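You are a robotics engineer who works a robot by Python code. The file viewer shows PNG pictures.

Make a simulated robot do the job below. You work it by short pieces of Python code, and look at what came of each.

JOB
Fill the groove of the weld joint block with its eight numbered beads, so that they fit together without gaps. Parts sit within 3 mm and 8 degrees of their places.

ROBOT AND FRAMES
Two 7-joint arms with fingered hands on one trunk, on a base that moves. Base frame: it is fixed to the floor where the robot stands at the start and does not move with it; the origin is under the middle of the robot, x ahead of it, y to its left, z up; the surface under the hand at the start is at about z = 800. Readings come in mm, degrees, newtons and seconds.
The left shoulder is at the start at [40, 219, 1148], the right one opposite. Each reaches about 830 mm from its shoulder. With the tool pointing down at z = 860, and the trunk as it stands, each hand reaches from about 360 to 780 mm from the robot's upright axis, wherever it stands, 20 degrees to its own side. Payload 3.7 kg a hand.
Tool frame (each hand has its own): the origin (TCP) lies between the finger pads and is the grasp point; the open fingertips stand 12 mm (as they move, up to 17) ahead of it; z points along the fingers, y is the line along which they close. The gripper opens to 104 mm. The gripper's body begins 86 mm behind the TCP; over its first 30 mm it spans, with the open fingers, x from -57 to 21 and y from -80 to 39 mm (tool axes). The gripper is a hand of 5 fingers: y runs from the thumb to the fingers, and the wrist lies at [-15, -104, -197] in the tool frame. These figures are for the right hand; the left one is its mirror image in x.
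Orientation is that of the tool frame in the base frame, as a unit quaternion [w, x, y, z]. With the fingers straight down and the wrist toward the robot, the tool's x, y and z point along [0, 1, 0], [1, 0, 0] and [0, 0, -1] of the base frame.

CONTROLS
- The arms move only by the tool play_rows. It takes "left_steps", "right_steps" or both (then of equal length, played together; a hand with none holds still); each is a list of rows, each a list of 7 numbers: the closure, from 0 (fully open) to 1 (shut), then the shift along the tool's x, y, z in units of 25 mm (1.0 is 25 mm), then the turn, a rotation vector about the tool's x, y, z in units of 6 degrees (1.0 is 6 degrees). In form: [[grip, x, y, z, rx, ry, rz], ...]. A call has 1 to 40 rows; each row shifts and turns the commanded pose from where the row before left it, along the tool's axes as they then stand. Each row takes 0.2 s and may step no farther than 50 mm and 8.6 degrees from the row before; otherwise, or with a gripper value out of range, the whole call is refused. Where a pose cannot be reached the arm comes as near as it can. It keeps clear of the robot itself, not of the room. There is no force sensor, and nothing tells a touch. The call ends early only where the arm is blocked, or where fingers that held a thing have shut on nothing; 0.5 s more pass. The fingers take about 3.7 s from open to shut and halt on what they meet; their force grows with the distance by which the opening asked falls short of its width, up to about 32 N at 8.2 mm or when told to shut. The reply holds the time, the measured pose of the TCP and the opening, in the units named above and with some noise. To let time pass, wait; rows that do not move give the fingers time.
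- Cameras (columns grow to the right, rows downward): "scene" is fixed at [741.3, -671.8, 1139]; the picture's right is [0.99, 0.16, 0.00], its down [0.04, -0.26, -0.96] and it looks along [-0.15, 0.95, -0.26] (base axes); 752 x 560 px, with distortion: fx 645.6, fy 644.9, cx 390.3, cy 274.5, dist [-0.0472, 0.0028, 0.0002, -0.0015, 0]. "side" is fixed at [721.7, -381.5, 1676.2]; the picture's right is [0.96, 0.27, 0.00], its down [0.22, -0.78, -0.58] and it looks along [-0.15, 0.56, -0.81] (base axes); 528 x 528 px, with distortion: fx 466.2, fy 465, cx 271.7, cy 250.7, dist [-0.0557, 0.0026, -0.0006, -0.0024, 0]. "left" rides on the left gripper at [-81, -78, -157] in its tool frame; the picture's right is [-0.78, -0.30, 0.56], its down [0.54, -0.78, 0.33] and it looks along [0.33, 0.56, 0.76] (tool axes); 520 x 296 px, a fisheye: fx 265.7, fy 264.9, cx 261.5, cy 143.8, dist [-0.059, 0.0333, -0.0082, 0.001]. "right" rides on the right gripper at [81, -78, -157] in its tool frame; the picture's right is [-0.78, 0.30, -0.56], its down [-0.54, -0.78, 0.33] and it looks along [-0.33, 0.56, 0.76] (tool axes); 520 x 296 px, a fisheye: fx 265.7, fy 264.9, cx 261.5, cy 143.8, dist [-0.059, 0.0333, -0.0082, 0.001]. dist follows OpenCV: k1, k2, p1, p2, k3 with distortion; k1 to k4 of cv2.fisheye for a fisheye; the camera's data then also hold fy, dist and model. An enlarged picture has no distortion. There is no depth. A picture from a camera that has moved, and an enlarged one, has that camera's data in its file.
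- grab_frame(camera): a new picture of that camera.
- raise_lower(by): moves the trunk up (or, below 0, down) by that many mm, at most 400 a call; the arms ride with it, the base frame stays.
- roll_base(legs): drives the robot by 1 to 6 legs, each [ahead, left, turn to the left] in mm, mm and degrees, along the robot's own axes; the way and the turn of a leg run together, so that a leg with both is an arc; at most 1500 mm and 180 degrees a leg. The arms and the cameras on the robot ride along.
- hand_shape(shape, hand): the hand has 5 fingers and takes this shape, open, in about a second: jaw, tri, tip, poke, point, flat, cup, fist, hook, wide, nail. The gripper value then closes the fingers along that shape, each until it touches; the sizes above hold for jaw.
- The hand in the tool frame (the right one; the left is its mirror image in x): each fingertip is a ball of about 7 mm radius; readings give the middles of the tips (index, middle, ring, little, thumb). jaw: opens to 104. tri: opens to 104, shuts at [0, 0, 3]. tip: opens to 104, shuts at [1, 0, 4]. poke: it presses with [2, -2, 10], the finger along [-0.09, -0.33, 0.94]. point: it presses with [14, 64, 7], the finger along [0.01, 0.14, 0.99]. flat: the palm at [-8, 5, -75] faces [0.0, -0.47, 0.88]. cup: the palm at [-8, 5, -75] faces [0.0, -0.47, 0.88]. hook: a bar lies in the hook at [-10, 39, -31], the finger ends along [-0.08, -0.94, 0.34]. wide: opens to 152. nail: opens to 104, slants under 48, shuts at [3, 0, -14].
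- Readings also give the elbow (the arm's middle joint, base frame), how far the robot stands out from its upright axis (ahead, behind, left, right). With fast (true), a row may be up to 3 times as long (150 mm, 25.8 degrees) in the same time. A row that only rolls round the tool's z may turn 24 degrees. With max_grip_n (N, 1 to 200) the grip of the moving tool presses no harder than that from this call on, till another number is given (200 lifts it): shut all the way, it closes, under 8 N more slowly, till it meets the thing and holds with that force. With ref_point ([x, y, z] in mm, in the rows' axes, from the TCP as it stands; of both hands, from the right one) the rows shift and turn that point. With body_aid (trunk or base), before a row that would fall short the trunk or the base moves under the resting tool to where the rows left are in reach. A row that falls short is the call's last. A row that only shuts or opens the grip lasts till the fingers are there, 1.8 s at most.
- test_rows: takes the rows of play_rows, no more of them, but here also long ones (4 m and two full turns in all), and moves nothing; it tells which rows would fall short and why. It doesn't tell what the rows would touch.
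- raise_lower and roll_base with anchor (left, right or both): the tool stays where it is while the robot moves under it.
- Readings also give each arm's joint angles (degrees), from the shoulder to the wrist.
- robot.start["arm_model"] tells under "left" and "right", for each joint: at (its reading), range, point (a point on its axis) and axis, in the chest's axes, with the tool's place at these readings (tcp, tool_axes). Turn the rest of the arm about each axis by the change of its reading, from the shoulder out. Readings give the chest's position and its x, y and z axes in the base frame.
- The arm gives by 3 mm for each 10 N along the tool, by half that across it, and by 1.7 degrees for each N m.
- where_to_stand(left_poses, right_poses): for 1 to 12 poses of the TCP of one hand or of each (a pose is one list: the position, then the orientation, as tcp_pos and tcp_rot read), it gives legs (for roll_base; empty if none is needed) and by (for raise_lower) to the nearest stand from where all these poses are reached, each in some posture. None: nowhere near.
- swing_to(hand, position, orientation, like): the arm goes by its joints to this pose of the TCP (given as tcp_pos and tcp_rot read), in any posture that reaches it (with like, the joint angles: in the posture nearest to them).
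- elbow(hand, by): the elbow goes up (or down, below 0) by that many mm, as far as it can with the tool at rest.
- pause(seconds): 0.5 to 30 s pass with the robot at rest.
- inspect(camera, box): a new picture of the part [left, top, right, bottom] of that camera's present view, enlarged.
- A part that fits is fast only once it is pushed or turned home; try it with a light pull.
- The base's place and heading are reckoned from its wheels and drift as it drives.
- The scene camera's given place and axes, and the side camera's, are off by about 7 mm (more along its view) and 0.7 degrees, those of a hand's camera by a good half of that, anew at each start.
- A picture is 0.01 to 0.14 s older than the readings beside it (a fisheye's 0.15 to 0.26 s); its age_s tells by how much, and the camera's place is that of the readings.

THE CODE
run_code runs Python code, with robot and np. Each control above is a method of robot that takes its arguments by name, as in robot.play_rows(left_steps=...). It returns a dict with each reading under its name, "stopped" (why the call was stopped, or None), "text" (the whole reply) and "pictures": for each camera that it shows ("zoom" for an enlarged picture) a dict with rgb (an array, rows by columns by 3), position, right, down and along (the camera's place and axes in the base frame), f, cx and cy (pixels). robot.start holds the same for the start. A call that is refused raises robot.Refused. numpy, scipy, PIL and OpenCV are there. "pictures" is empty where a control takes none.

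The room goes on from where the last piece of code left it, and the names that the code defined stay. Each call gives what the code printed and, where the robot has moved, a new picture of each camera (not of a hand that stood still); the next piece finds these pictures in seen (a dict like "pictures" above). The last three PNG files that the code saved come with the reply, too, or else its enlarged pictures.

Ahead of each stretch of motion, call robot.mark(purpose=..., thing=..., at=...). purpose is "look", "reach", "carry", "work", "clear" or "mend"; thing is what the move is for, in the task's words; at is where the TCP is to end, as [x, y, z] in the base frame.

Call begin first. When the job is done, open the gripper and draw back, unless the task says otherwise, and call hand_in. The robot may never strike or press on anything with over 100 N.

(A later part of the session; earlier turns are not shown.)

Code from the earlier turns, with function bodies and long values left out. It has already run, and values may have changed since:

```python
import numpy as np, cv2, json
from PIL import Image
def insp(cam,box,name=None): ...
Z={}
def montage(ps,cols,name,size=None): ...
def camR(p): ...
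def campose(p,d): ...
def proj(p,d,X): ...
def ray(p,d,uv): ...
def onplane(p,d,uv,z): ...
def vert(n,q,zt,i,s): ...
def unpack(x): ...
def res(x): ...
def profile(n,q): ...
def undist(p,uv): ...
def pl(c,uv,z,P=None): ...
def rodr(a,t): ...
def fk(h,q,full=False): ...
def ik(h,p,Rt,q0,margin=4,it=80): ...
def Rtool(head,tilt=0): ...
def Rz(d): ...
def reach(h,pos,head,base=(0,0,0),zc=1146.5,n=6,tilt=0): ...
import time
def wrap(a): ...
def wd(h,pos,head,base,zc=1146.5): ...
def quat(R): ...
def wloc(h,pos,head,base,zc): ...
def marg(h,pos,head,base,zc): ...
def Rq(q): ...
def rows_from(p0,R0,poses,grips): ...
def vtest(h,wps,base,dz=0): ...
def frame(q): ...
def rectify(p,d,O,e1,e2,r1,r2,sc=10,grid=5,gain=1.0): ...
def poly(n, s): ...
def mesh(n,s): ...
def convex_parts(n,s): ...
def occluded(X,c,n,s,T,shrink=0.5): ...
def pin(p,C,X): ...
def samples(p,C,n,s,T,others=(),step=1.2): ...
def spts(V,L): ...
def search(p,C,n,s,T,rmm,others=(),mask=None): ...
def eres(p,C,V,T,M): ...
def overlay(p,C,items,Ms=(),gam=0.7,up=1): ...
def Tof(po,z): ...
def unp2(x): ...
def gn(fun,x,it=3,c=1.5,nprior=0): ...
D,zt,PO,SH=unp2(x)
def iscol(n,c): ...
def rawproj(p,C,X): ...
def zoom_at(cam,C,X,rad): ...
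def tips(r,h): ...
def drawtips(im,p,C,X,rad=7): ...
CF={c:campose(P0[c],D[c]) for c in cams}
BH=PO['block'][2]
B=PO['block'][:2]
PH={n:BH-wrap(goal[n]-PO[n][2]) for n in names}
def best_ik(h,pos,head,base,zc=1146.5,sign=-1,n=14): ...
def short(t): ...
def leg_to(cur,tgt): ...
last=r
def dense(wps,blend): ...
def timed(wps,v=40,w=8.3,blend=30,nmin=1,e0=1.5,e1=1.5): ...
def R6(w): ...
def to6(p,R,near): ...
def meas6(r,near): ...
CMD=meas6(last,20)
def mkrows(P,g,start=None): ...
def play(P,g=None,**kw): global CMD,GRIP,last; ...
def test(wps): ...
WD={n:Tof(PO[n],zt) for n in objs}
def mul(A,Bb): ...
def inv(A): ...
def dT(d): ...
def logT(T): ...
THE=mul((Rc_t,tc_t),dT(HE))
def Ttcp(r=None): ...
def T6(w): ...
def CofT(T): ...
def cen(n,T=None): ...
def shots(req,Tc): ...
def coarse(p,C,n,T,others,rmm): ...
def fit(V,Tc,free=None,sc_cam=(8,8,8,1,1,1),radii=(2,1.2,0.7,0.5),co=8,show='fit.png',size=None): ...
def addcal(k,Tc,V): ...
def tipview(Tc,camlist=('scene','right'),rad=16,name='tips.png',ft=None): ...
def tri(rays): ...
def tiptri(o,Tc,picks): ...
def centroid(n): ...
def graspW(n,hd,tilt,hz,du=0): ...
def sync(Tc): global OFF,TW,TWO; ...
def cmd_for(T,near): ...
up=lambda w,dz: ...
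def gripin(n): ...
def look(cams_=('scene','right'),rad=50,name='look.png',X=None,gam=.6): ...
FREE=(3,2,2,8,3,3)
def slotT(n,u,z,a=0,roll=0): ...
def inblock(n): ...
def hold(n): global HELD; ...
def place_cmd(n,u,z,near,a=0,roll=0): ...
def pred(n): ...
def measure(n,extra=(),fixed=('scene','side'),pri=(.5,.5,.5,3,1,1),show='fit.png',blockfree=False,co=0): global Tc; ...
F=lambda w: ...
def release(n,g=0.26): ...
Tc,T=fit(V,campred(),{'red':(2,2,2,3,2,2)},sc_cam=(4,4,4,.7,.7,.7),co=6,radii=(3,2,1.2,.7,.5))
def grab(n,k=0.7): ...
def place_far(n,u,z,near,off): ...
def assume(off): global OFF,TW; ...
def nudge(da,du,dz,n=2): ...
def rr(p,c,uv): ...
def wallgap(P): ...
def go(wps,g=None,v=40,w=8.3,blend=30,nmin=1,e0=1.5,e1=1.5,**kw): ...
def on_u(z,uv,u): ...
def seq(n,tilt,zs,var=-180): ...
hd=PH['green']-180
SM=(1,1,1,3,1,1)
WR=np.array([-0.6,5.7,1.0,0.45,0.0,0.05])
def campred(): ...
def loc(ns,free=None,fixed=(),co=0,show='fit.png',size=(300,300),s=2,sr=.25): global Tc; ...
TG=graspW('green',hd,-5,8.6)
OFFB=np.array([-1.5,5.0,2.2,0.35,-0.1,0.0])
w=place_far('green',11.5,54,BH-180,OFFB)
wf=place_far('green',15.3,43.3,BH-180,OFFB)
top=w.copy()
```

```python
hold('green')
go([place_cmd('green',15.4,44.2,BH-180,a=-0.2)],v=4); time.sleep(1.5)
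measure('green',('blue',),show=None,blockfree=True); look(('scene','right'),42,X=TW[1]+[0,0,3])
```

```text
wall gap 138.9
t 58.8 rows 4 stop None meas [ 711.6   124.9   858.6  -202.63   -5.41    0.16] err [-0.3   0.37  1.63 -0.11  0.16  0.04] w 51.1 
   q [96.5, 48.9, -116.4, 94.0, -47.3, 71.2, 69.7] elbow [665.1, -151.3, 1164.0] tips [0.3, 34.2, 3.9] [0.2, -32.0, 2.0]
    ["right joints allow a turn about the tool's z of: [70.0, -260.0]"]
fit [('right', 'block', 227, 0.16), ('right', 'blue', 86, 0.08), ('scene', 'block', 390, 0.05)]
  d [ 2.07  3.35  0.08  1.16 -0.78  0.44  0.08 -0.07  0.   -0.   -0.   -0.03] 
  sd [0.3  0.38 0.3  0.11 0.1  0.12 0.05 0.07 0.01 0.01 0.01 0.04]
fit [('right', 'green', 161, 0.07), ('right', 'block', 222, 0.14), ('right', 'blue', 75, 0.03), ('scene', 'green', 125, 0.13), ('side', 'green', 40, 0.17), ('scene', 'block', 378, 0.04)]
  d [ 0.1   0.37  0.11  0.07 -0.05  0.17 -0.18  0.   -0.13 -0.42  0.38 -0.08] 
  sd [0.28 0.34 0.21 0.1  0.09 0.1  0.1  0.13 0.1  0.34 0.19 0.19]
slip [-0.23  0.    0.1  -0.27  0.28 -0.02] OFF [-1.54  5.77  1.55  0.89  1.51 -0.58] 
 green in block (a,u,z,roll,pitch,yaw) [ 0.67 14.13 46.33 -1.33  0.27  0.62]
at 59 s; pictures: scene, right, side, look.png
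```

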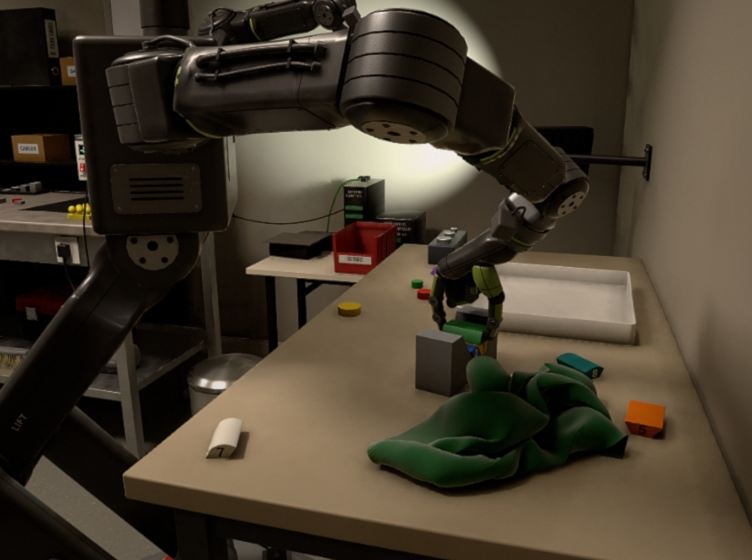

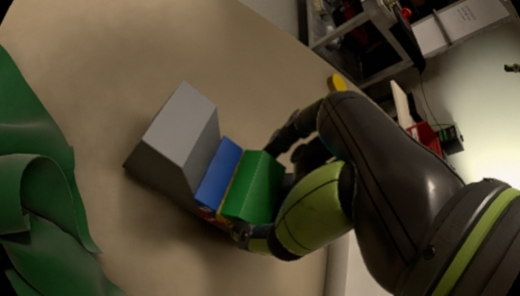

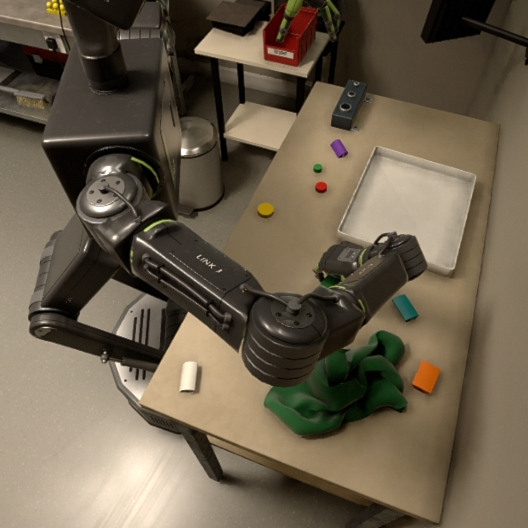

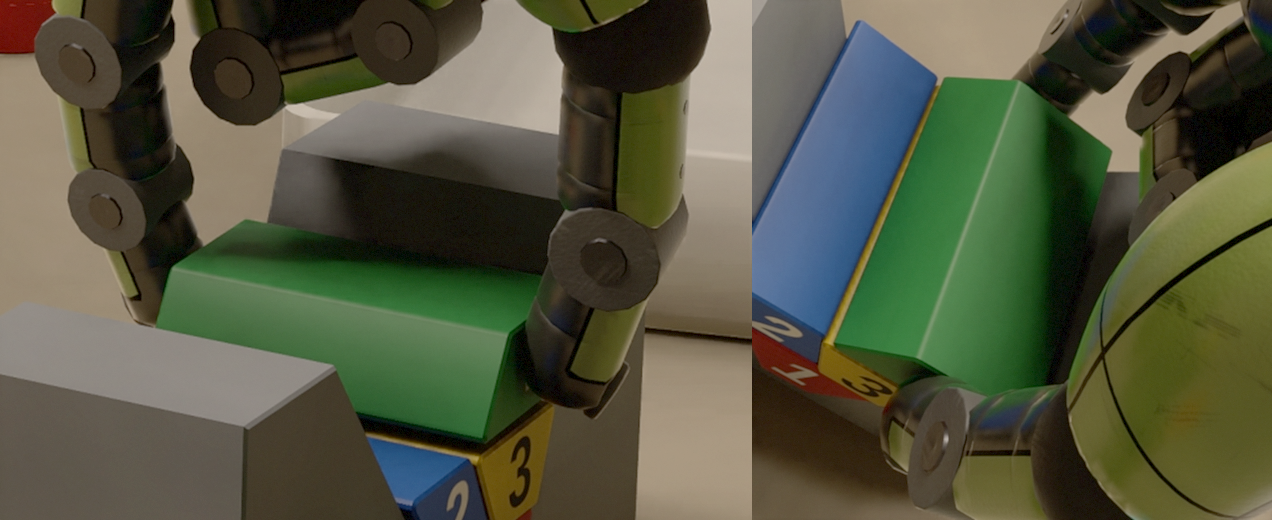

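```python
WR=np.array([-0.4,6.0,0.5,0.4,0.0,-0.1])
def measure(n,extra=(),fixed=('scene','side'),pri=(.7,.7,.7,3,1,1),show='fit.png',size=(400,400)):
    global Tc
    pred(n); Tp=campred(); pc=(1,1,1,.08,.08,.08)
    V=shots([('right',m) for m in (n,'block',*extra)]+[(c,n) for c in fixed],Tp)
    Tc,T=fit([v for v in V if v[1]!=n],Tp,None,sc_cam=pc,co=0,radii=(3,2,1.2,.7),show=None)
    WD[n]=mul(mul(Tc,inv(THE)),HELD)
    Tc,T=fit(V,Tc,{n:pri},sc_cam=(.7,.7,.7,.05,.05,.05),co=0,radii=(1.5,1,.6,.5),show=show,size=size); sync(Tc); WD[n]=T[n]
    print('slip',logT(mul(inv(HELD),mul(inv(TW),WD[n]))),'OFF',OFF,'\n',n,'in block (a,u,z,roll,pitch,yaw)',inblock(n))
measure('green',size=(480,480))
```

```text
fit [('right', 'block', 245, 0.15)]
  d [-0.07 -0.31 -0.63  0.04 -0.02 -0.1 ] 
  sd [0.19 0.21 0.25 0.07 0.06 0.07]
fit [('right', 'green', 155, 0.09), ('right', 'block', 249, 0.13), ('scene', 'green', 126, 0.1), ('side', 'green', 45, 0.08)]
  d [-0.13  0.04  0.61  0.03 -0.02 -0.02 -0.9   0.3  -0.91 -0.17  0.5   0.2 ] 
  sd [0.15 0.15 0.19 0.04 0.04 0.04 0.09 0.12 0.09 0.28 0.18 0.18]
slip [-0.56  0.22 -0.36 -0.16  0.5   0.16] OFF [-1.18  6.05  2.09  0.43  0.15 -0.04] 
 green in block (a,u,z,roll,pitch,yaw) [ 0.64 15.05 46.31  0.15 -0.05  0.34]
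at 59 s; pictures: fit.png
```

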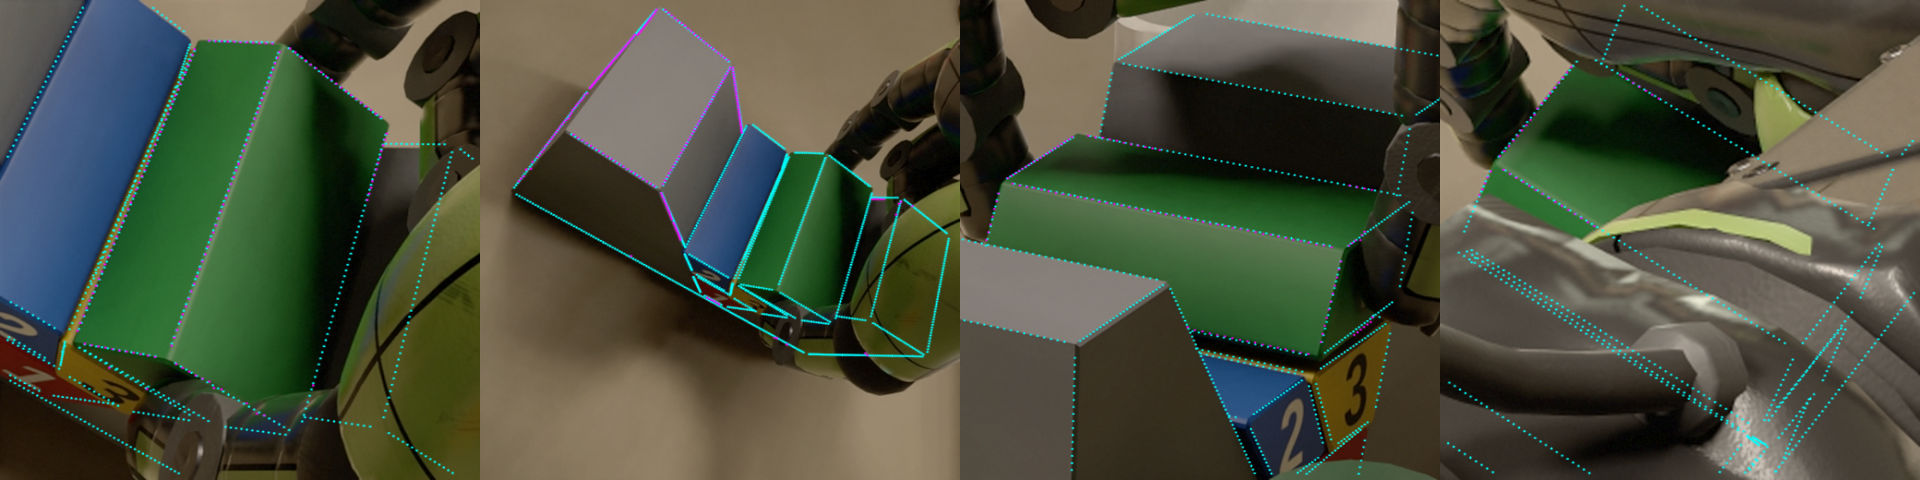

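```python
hold('green')
nudge(-0.5,0.8,-3.1); time.sleep(1)
measure('green',show=None); look(('scene','right'),42,X=TW[1]+[0,0,3])
# cloth beside bead 5
ims=[]
for c in('scene','side'):
    z=zoom_at(c,CF[c],cen('orange')+WD['orange'][0]@[-15,35,10],60); Z['cl',c]=z
    TGo=graspW('orange',PH['orange']-180,18,8.8)
    pts=np.array([[x,y,zz] for x,zz in((-22,-22),(-38,-31),(-51,-43)) for y in(-5,5,15,25,35)]+[[-8,y,zz] for y,zz in((52,8),(52,-10),(52,-28))])
    X=pts@TGo[0].T+TGo[1]; im=(255*(z['rgb']/255)**.55).astype(np.uint8)
    for xx in X:
        p1=pin(z,CF[c],xx)[0];p0=pin(z,CF[c],[xx[0],xx[1],zt])[0]
        cv2.line(im,tuple(p0.astype(int).tolist()),tuple(p1.astype(int).tolist()),(255,255,255),1); cv2.circle(im,tuple(p1.astype(int).tolist()),3,(255,0,0),-1)
    ims.append(im[:528])
Image.fromarray(np.hstack(ims)).save('cloth.png'); print(X[:,2]-zt)
```

```text
t 59.4 rows 2 stop None meas [ 709.8   124.7   855.3  -202.63   -5.41    0.16] err [-1.94 -0.76  1.43 -0.11  0.16  0.04] w 51.1 
   q [96.2, 48.7, -116.4, 93.9, -47.4, 70.8, 69.7] elbow [662.9, -150.3, 1162.7] tips [0.3, 34.2, 3.9] [0.2, -32.0, 2.0]
    ["right joints allow a turn about the tool's z of: [70.0, -260.0]"]
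fit [('right', 'block', 205, 0.26)]
  d [ 1.34  0.09 -1.87  0.02 -0.14 -0.  ] 
  sd [0.21 0.2  0.31 0.07 0.06 0.07]
fit [('right', 'green', 158, 0.06), ('right', 'block', 243, 0.11), ('scene', 'green', 120, 0.09), ('side', 'green', 43, 0.22)]
  d [-0.32  0.3   0.99 -0.03  0.01  0.01  0.02  0.31 -0.96 -0.29  0.   -0.17] 
  sd [0.14 0.16 0.21 0.05 0.04 0.04 0.1  0.13 0.09 0.29 0.18 0.19]
slip [ 0.15 -0.1   0.06 -0.3   0.02 -0.14] OFF [-1.61  5.28  2.81  0.31  0.26  0.02] 
 green in block (a,u,z,roll,pitch,yaw) [ 0.19 14.85 43.99 -0.26 -0.09  0.07]
[26.76 26.76 26.76 26.76 26.76 30.38 30.38 30.38 30.38 30.38 37.78 37.78 37.78 37.78 37.78  2.56 19.68 36.8 ]
at 59 s; pictures: scene, side, look.png, cloth.png
```

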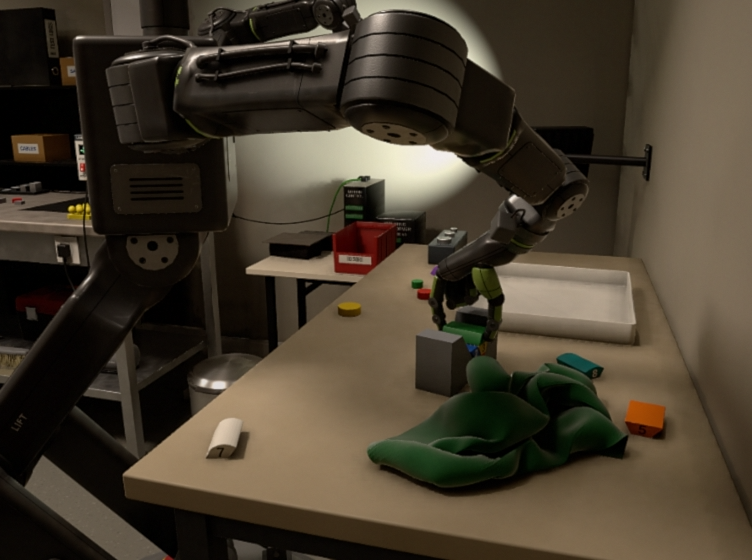

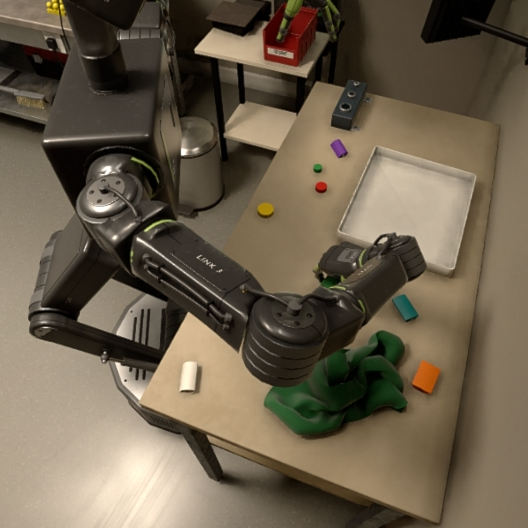

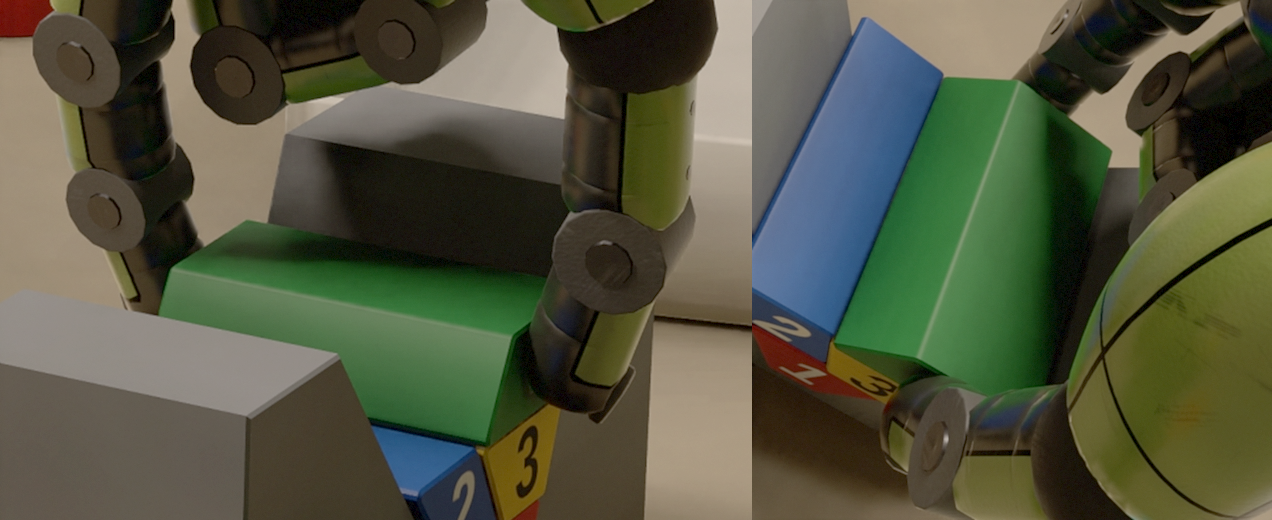

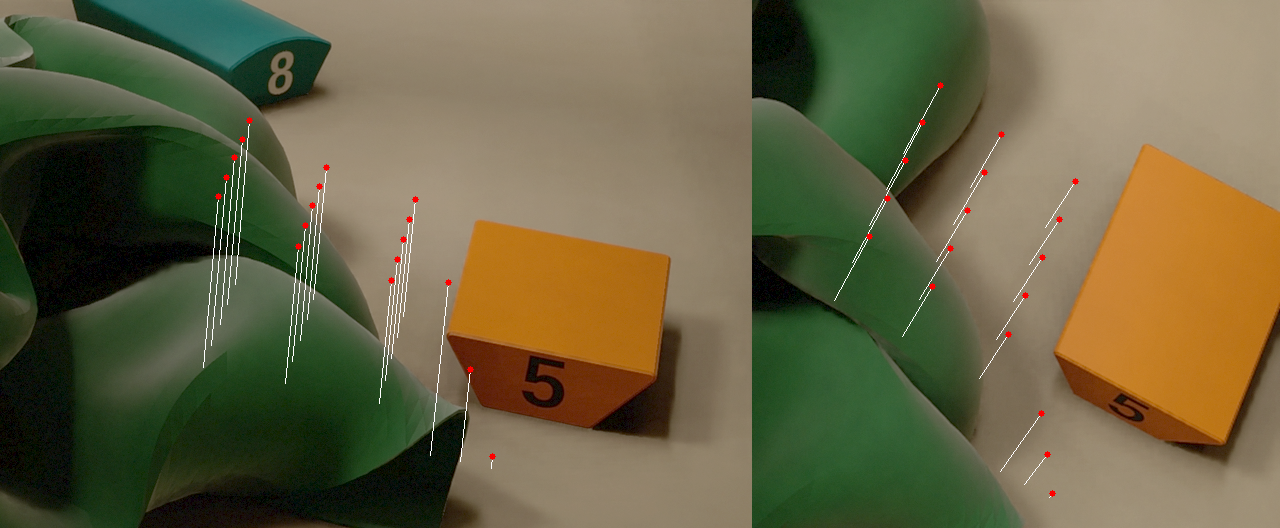

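```python
x,y=WD['orange'][1][:2]; h=PH['orange']-360
for t in (0,-6,-12,-18):
    s=[up(CMD,60),(790,45,920,h,t,0),(x,y-6,895,h,t,0),(x,y-6,810,h,t,0),(x,y-6,900,h,t,0),(790,45,925,h+20,t,0),(*B,915,BH,t,0),(*B,852,BH,t,0)]
    print(t,test(s),wallgap(timed([CMD]+s)))
```

```text
0 (18, 'ok') 11.740705913584005
-6 (18, 'ok') 18.184942343098573
-12 (18, 'ok') 25.097900499835113
-18 (18, 'ok') 32.40384056759885
at 59 s; pictures: scene, side
```

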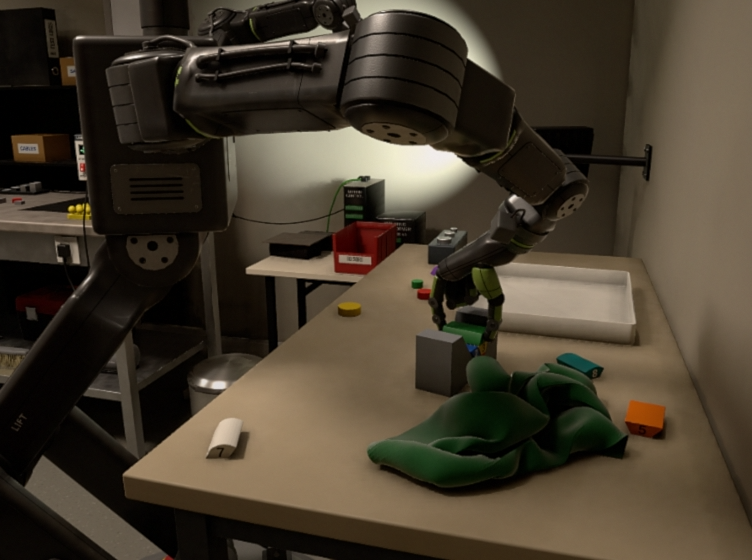

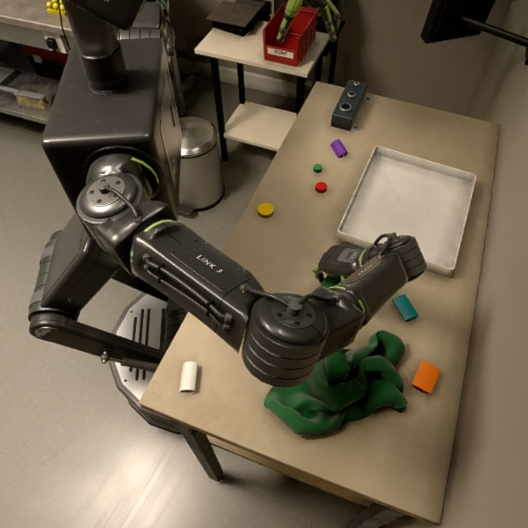

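```python
release('bead 4',0.30)
hd=PH['orange']-360
TG=graspW('orange',hd,-12,9.0,-0.5); w=cmd_for(TG,hd)
robot.mark(purpose='reach',thing='bead 5',at=F(w))
top=CMD.copy(); top[2]=915
go([top,(800,50,922,hd+12,-12,0),up(w,85),up(w,38)],blend=[20,40,25],e1=2.5); time.sleep(1.5)
V=loc(('orange','teal'),{'green':SM},[('scene','green'),('side','green')],co=6,s=2,sr=.15); print(inblock('green')); gripin('orange')
```

```text
t 60.7 rows 1 stop None meas [ 709.4   126.1   854.2  -202.63   -5.41    0.16] err [-2.34  0.64  0.33 -0.11  0.16  0.04] w 74.3 
   q [96.1, 48.6, -116.4, 93.9, -47.4, 70.7, 69.7] elbow [663.1, -154.5, 1163.0] tips [0.4, 44.2, 4.2] [-1.0, -45.0, 2.8]
    ["right joints allow a turn about the tool's z of: [70.0, -260.0]"]
wall gap 24.1
t 64.4 rows 16 stop None meas [ 918.     -0.8   850.3  -285.97  -12.08    0.16] err [ 1.71  0.35  1.28 -0.04  0.18  0.18] w 74.3 
   q [96.2, 63.1, -118.7, 77.7, -53.5, 35.9, 115.4] elbow [622.0, -220.2, 1154.2] tips [0.4, 44.2, 4.2] [-1.0, -45.0, 2.8]
    ["right joints allow a turn about the tool's z of: [10.0, -320.0]"]
fit [('right', 'orange', 182, 0.05), ('right', 'teal', 124, 0.12), ('scene', 'green', 183, 0.05), ('side', 'green', 200, 0.05)]
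  d [ 0.76 -2.08  1.3   0.16  0.06 -0.12 -0.4   0.6  -0.16  0.29 -0.08 -0.15] 
  sd [0.45 0.46 0.22 0.1  0.12 0.04 0.07 0.09 0.07 0.22 0.16 0.18]
OFF [1.93 9.4  2.11 0.54 0.12 0.  ] W-reading [ 0.23  9.05  0.83  0.58 -0.06 -0.18]
[-0.21 15.45 43.83  0.03 -0.17 -0.08]
pinch point in orange [ 2.5  -2.78 46.3 ] centroid [-0.65  7.94] y axis [1. 0. 0.]
at 64 s; pictures: scene, right, side, fit.png
```

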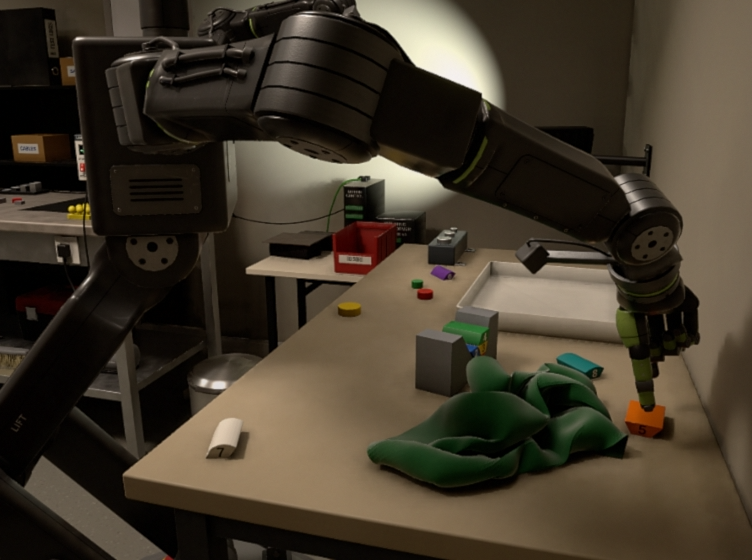

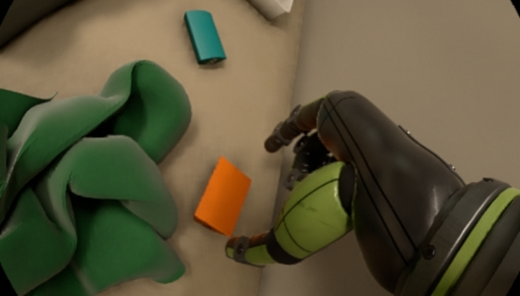

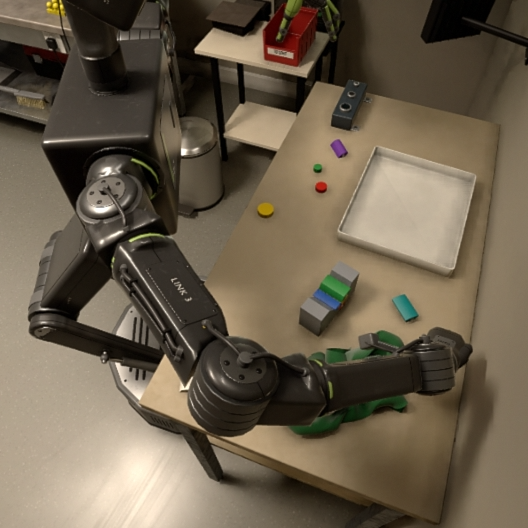

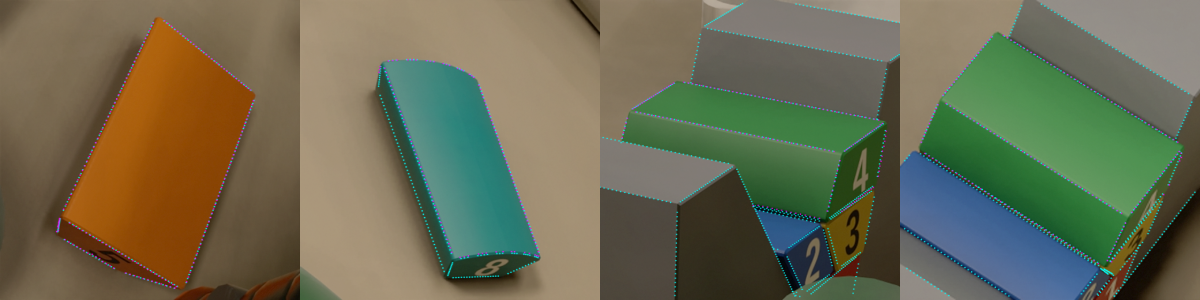

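```python
TG=graspW('orange',hd,-12,9.3,0); w=cmd_for(TG,hd)
go([up(w,16),w],v=13,blend=6); time.sleep(1.5)
WR=np.array([0.2,9.0,0.5,0.5,0,-0.1])
V=loc(('orange','teal'),co=5,sr=.15,show=None); gripin('orange'); look()
z=zoom_at('right',CofT(Tc),WD['teal'][1]+WD['teal'][0]@[-28,0,7],22)
def rect2(z,C,O,e1,e2,r1,r2,sc=10,grid=5,gain=1.0):
    p=dict(z); p['position']=C[0]; p['right'],p['down'],p['along']=C[1].T; return rectify(p,np.zeros(6),O,e1,e2,r1,r2,sc,grid,gain)
R,t=WD['teal']; Image.fromarray(rect2(z,CofT(Tc),t-28*R[:,0],-R[:,1],R[:,2],(-22,22),(-4,20),20,5,1.8)).save('teal.png')
```

```text
wall gap 24.5
t 65.8 rows 5 stop None meas [ 912.     -3.5   812.3  -285.97  -12.08    0.16] err [-1.56 -0.54  0.27  0.19  0.04  0.16] w 74.3 
   q [90.1, 62.7, -117.4, 76.5, -51.2, 32.0, 111.1] elbow [623.1, -217.1, 1136.9] tips [0.4, 44.2, 4.2] [-1.0, -45.0, 2.8]
    ["right joints allow a turn about the tool's z of: [10.0, -320.0]"]
fit [('right', 'orange', 111, 0.09), ('right', 'teal', 107, 0.09)]
  d [ 0.63  1.63  0.18  0.05  0.09 -0.02] 
  sd [0.44 0.48 0.25 0.12 0.13 0.04]
OFF [-0.05  7.33  0.97  0.73 -0.03 -0.01] W-reading [ 1.52  7.87  0.69  0.53 -0.07 -0.18]
pinch point in orange [-2.5   0.71  8.16] centroid [-0.65  7.94] y axis [1. 0. 0.]
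at 66 s; pictures: scene, right, side, look.png, teal.png
```

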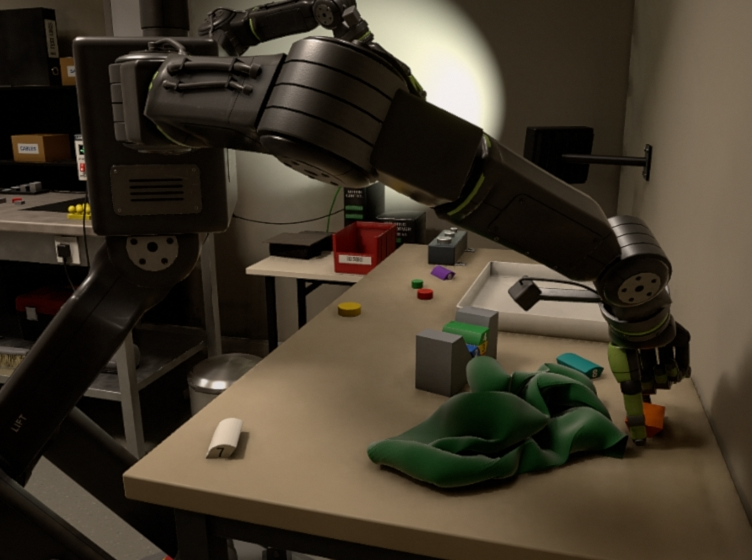

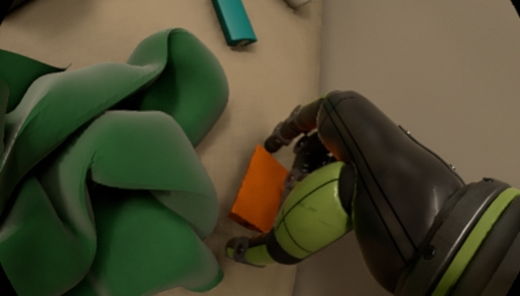

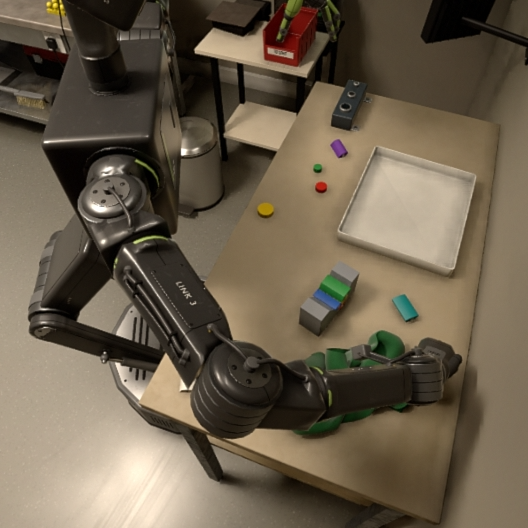

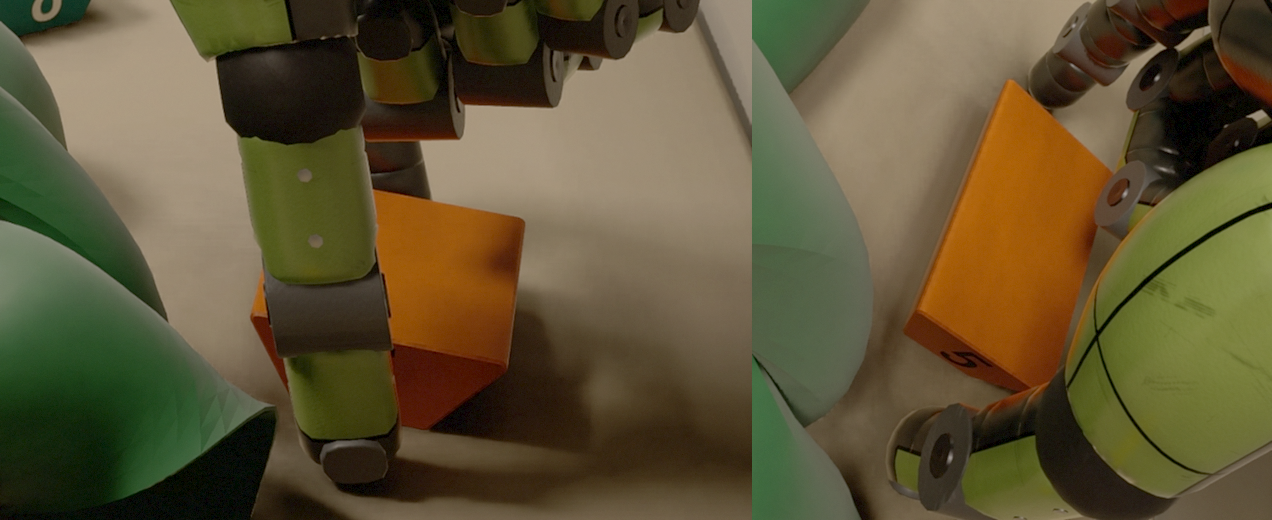

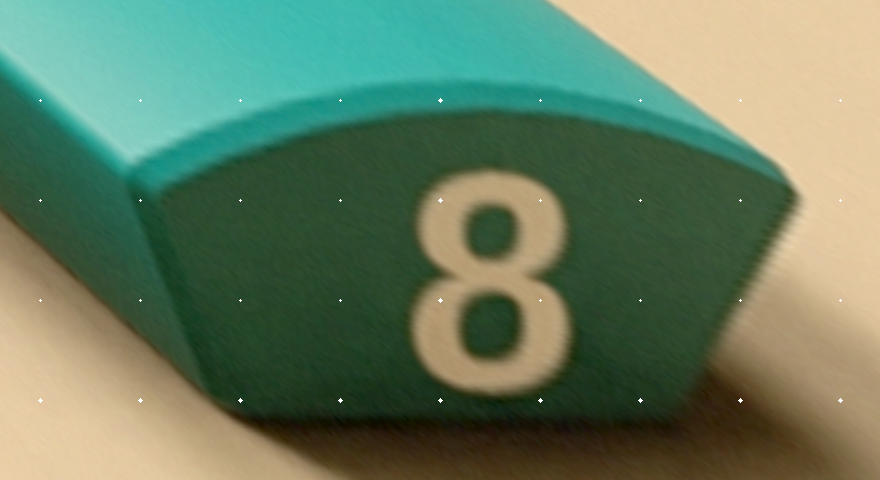

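```python
SH['teal']=np.array([56.1,21.9,0.39,-0.56,11.85,4.05]); WD['teal']=mul(WD['teal'],dT([0,0.5,0,0,0,0]))
grab('orange',0.6); time.sleep(0.8)
V=loc(('orange','teal'),{'orange':FREE},[('scene','orange')],s=1.2,sr=.12); gripin('orange'); hold('orange')
OFFB=np.array([-1.5,5.0,1.8,0.45,-0.1,0.2])
w=place_far('orange',-12,56,BH,OFFB); wf=place_far('orange',-10,43.6,BH,OFFB); print(w)
top=w.copy(); top[2]=905
wps=[up(CMD,40)+[0,0,0,5,0,0],up(CMD,95)+[-12,4,0,25,0,0],(795,40,915,hd+85,-12,0),top,w]
P=timed([CMD]+wps,34,8.55,[10,25,40,15],e1=2.5); print(len(P),wallgap(P),test(wps))
```

```text
t 67.2 rows 2 stop None meas [ 912.9    -2.9   812.6  -285.85  -12.08    0.17] err [-1.88 -1.15 -0.11  0.31  0.04  0.17] w 50.6 
   q [90.1, 62.3, -117.3, 76.0, -51.1, 32.3, 111.1] elbow [624.0, -216.3, 1140.6] tips [0.2, 31.8, 3.5] [-0.8, -34.1, 3.1]
    ["right joints allow a turn about the tool's z of: [10.0, -320.0]"]
fit [('right', 'orange', 105, 0.06), ('right', 'teal', 106, 0.05), ('scene', 'orange', 100, 0.07)]
  d [ 0.77  1.36  0.19 -0.02  0.05 -0.   -2.33  0.26  0.68  0.51 -0.11  0.2 ] 
  sd [0.4  0.51 0.71 0.1  0.11 0.06 0.56 0.13 0.32 0.53 0.28 0.19]
OFF [-0.39  6.74  0.61  0.78 -0.01  0.06] W-reading [ 1.48  7.89  0.73  0.48 -0.05 -0.11]
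pinch point in orange [ 0.67 -0.14  7.81] centroid [-0.65  7.94] y axis [ 1.  0. -0.]
[699.06  98.53 866.84 -22.76 -12.54  -0.03]
34 25.781007716627066 (12, 'ok')
at 67 s; pictures: scene, right, side, fit.png
```

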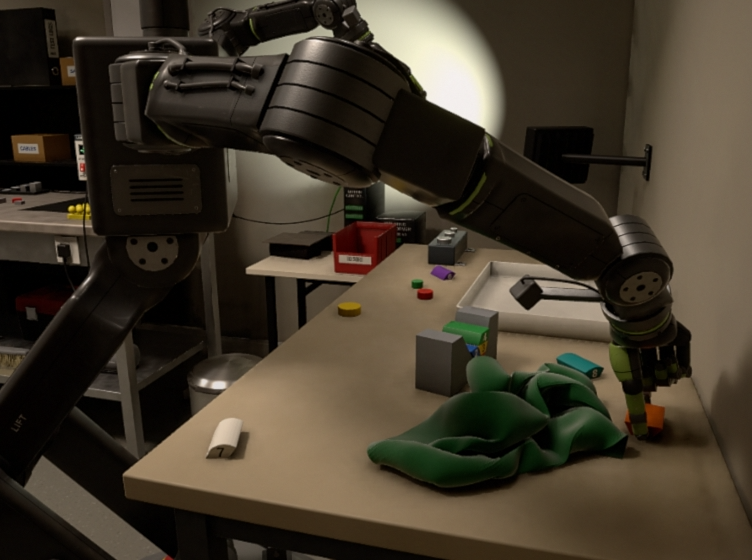

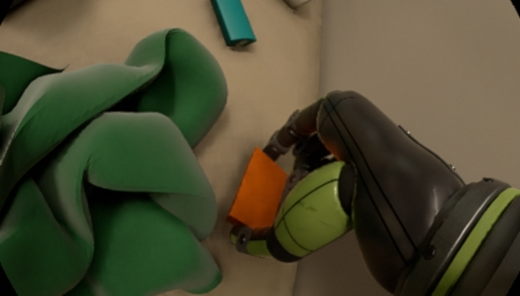

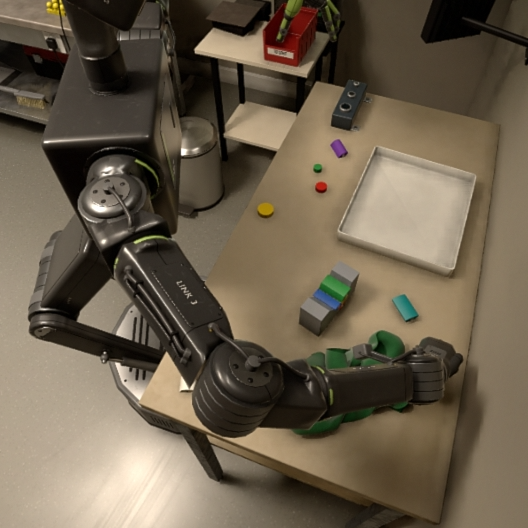

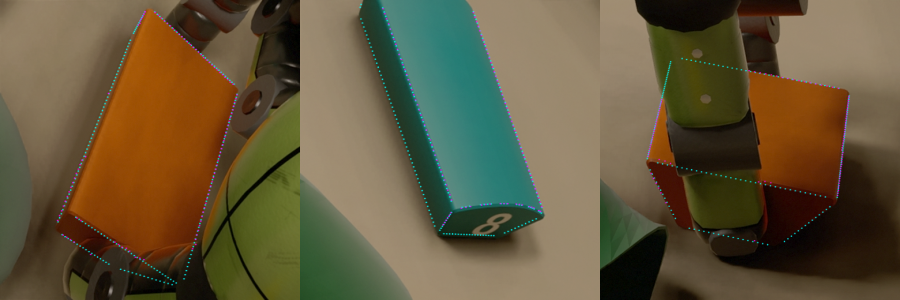

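```python
robot.mark(purpose='carry',thing='bead 5',at=F(wf))
print(P[-7:])
play(P); time.sleep(1.5); assume(OFFB); WR=np.array([-0.6,5.8,0.8,0.45,0,0.05])
measure('orange',('teal',),pri=(1,1,1,4,2,2),size=(320,320))
look(('scene','right'),45,X=TW[1]+[0,0,0])
```

```text
[[717.73  87.14 906.95 -57.37 -12.44  -0.03]
 [713.12  89.95 906.47 -48.84 -12.46  -0.03]
 [708.52  92.75 905.7  -40.31 -12.49  -0.03]
 [703.92  95.56 903.31 -31.77 -12.51  -0.03]
 [699.31  98.37 893.96 -23.24 -12.54  -0.03]
 [699.06  98.53 873.63 -22.76 -12.54  -0.03]
 [699.06  98.53 866.84 -22.76 -12.54  -0.03]]
t 74.5 rows 34 stop None meas [699.3   97.8  866.4  -22.93 -12.81   0.22] err [ 0.24 -0.73 -0.44 -0.17 -0.27  0.25] w 50.4 
   q [106.4, 33.9, -127.4, 127.5, -114.7, 94.1, -46.6] elbow [682.5, -76.9, 1216.7] tips [0.2, 31.8, 3.5] [-0.8, -34.1, 3.1]
    ["right joints allow a turn about the tool's z of: [260.0, -90.0]"]
fit [('right', 'block', 406, 0.09), ('right', 'teal', 157, 0.14)]
  d [ 0.76  0.54  1.63 -0.02 -0.06 -0.14] 
  sd [0.13 0.13 0.14 0.03 0.04 0.04]
fit [('right', 'orange', 109, 0.11), ('right', 'block', 411, 0.08), ('right', 'teal', 157, 0.13), ('scene', 'orange', 89, 0.04), ('side', 'orange', 0, None)]
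  d [ 0.06 -0.02 -0.05 -0.   -0.01 -0.02  0.03 -0.73 -0.01  0.53  0.01  0.07] 
  sd [0.11 0.12 0.13 0.03 0.03 0.03 0.1  0.12 0.08 0.39 0.2  0.25]
slip [ 0.03 -0.74 -0.09  0.54 -0.01  0.06] OFF [-0.4   3.39 -0.31  0.39 -0.31  0.44] 
 orange in block (a,u,z,roll,pitch,yaw) [  1.61 -13.85  53.8    0.32   0.24  -0.01]
at 74 s; pictures: scene, right, side, fit.png, look.png
```

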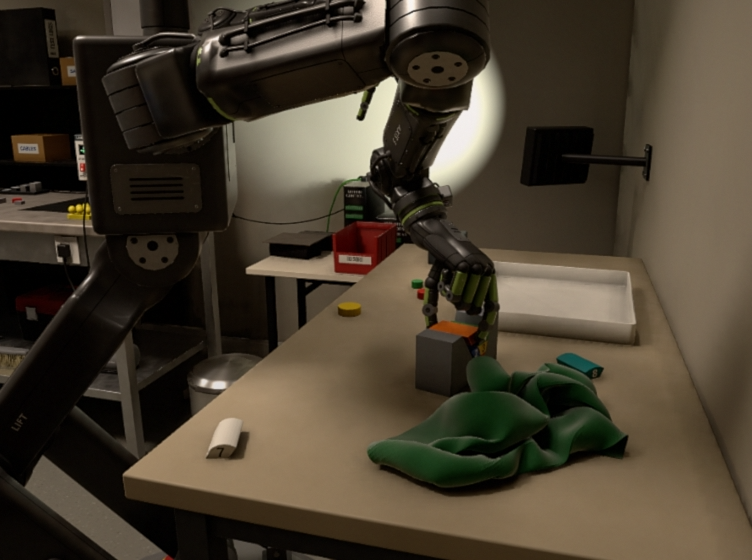

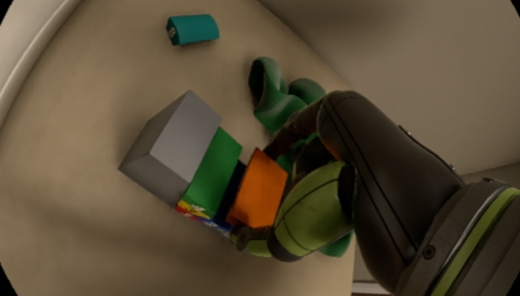

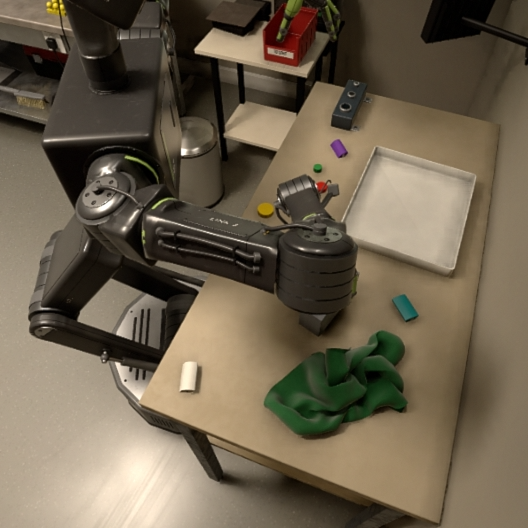

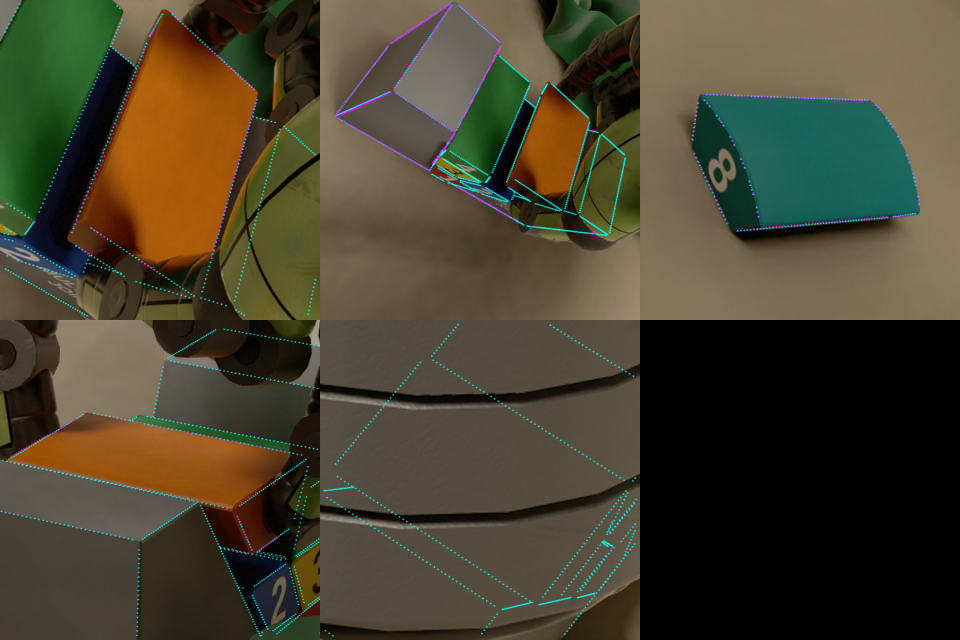

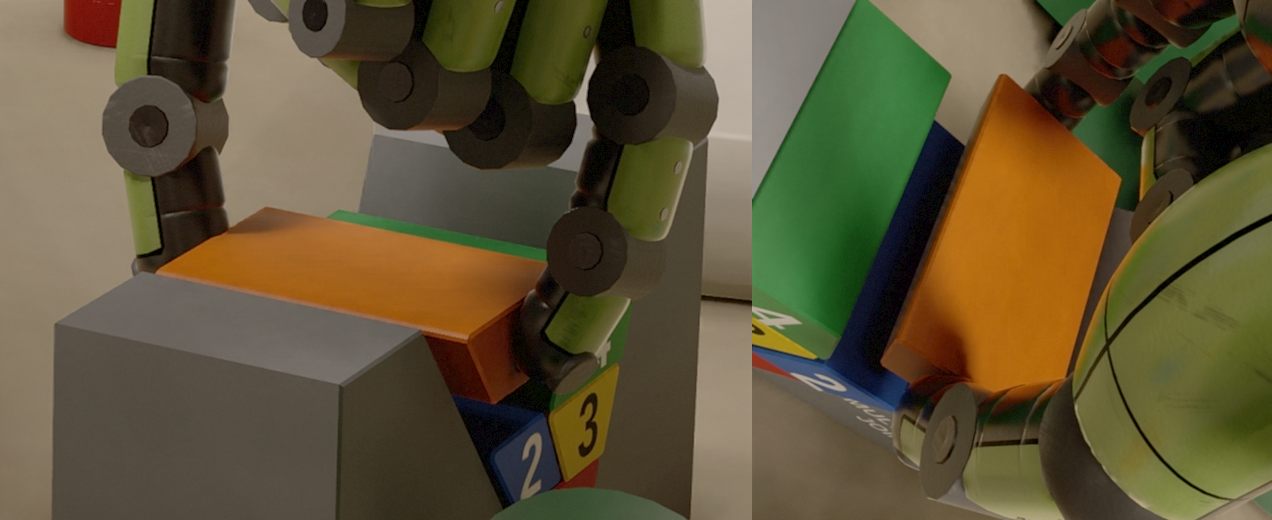

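```python
hold('orange')
go([place_cmd('orange',-10.3,47,BH,a=0),place_cmd('orange',-10,43.3,BH,a=0)],v=3.5,blend=2); time.sleep(1.5)
measure('orange',('teal',),fixed=('scene',),show=None)
look(('scene','right'),45)
```

```text
wall gap 239.5
t 76.2 rows 5 stop None meas [698.9  101.6  857.6  -22.93 -12.81   0.22] err [-0.16 -1.18  1.27 -0.17  0.06  0.49] w 50.4 
   q [104.8, 32.7, -127.5, 126.3, -115.3, 93.7, -45.8] elbow [684.7, -74.0, 1203.5] tips [0.2, 31.8, 3.5] [-0.8, -34.1, 3.1]
    ["right joints allow a turn about the tool's z of: [250.0, -90.0]"]
fit [('right', 'block', 408, 0.1), ('right', 'teal', 156, 0.14)]
  d [-0.28  0.21  0.72 -0.05 -0.08 -0.08] 
  sd [0.13 0.12 0.14 0.03 0.04 0.03]
fit [('right', 'orange', 81, 0.05), ('right', 'block', 411, 0.09), ('right', 'teal', 157, 0.12), ('scene', 'orange', 82, 0.04)]
  d [ 0.07 -0.01 -0.02  0.   -0.01 -0.02  0.02  0.31  0.19  0.54  0.02  0.02] 
  sd [0.11 0.11 0.13 0.03 0.03 0.03 0.1  0.12 0.08 0.36 0.21 0.19]
slip [ 0.    0.32  0.14  0.54 -0.    0.  ] OFF [-0.89  4.41  1.22  0.33  0.07  0.67] 
 orange in block (a,u,z,roll,pitch,yaw) [-0.84 -8.83 44.97  0.92  0.23 -0.06]
at 76 s; pictures: scene, right, side, look.png
```

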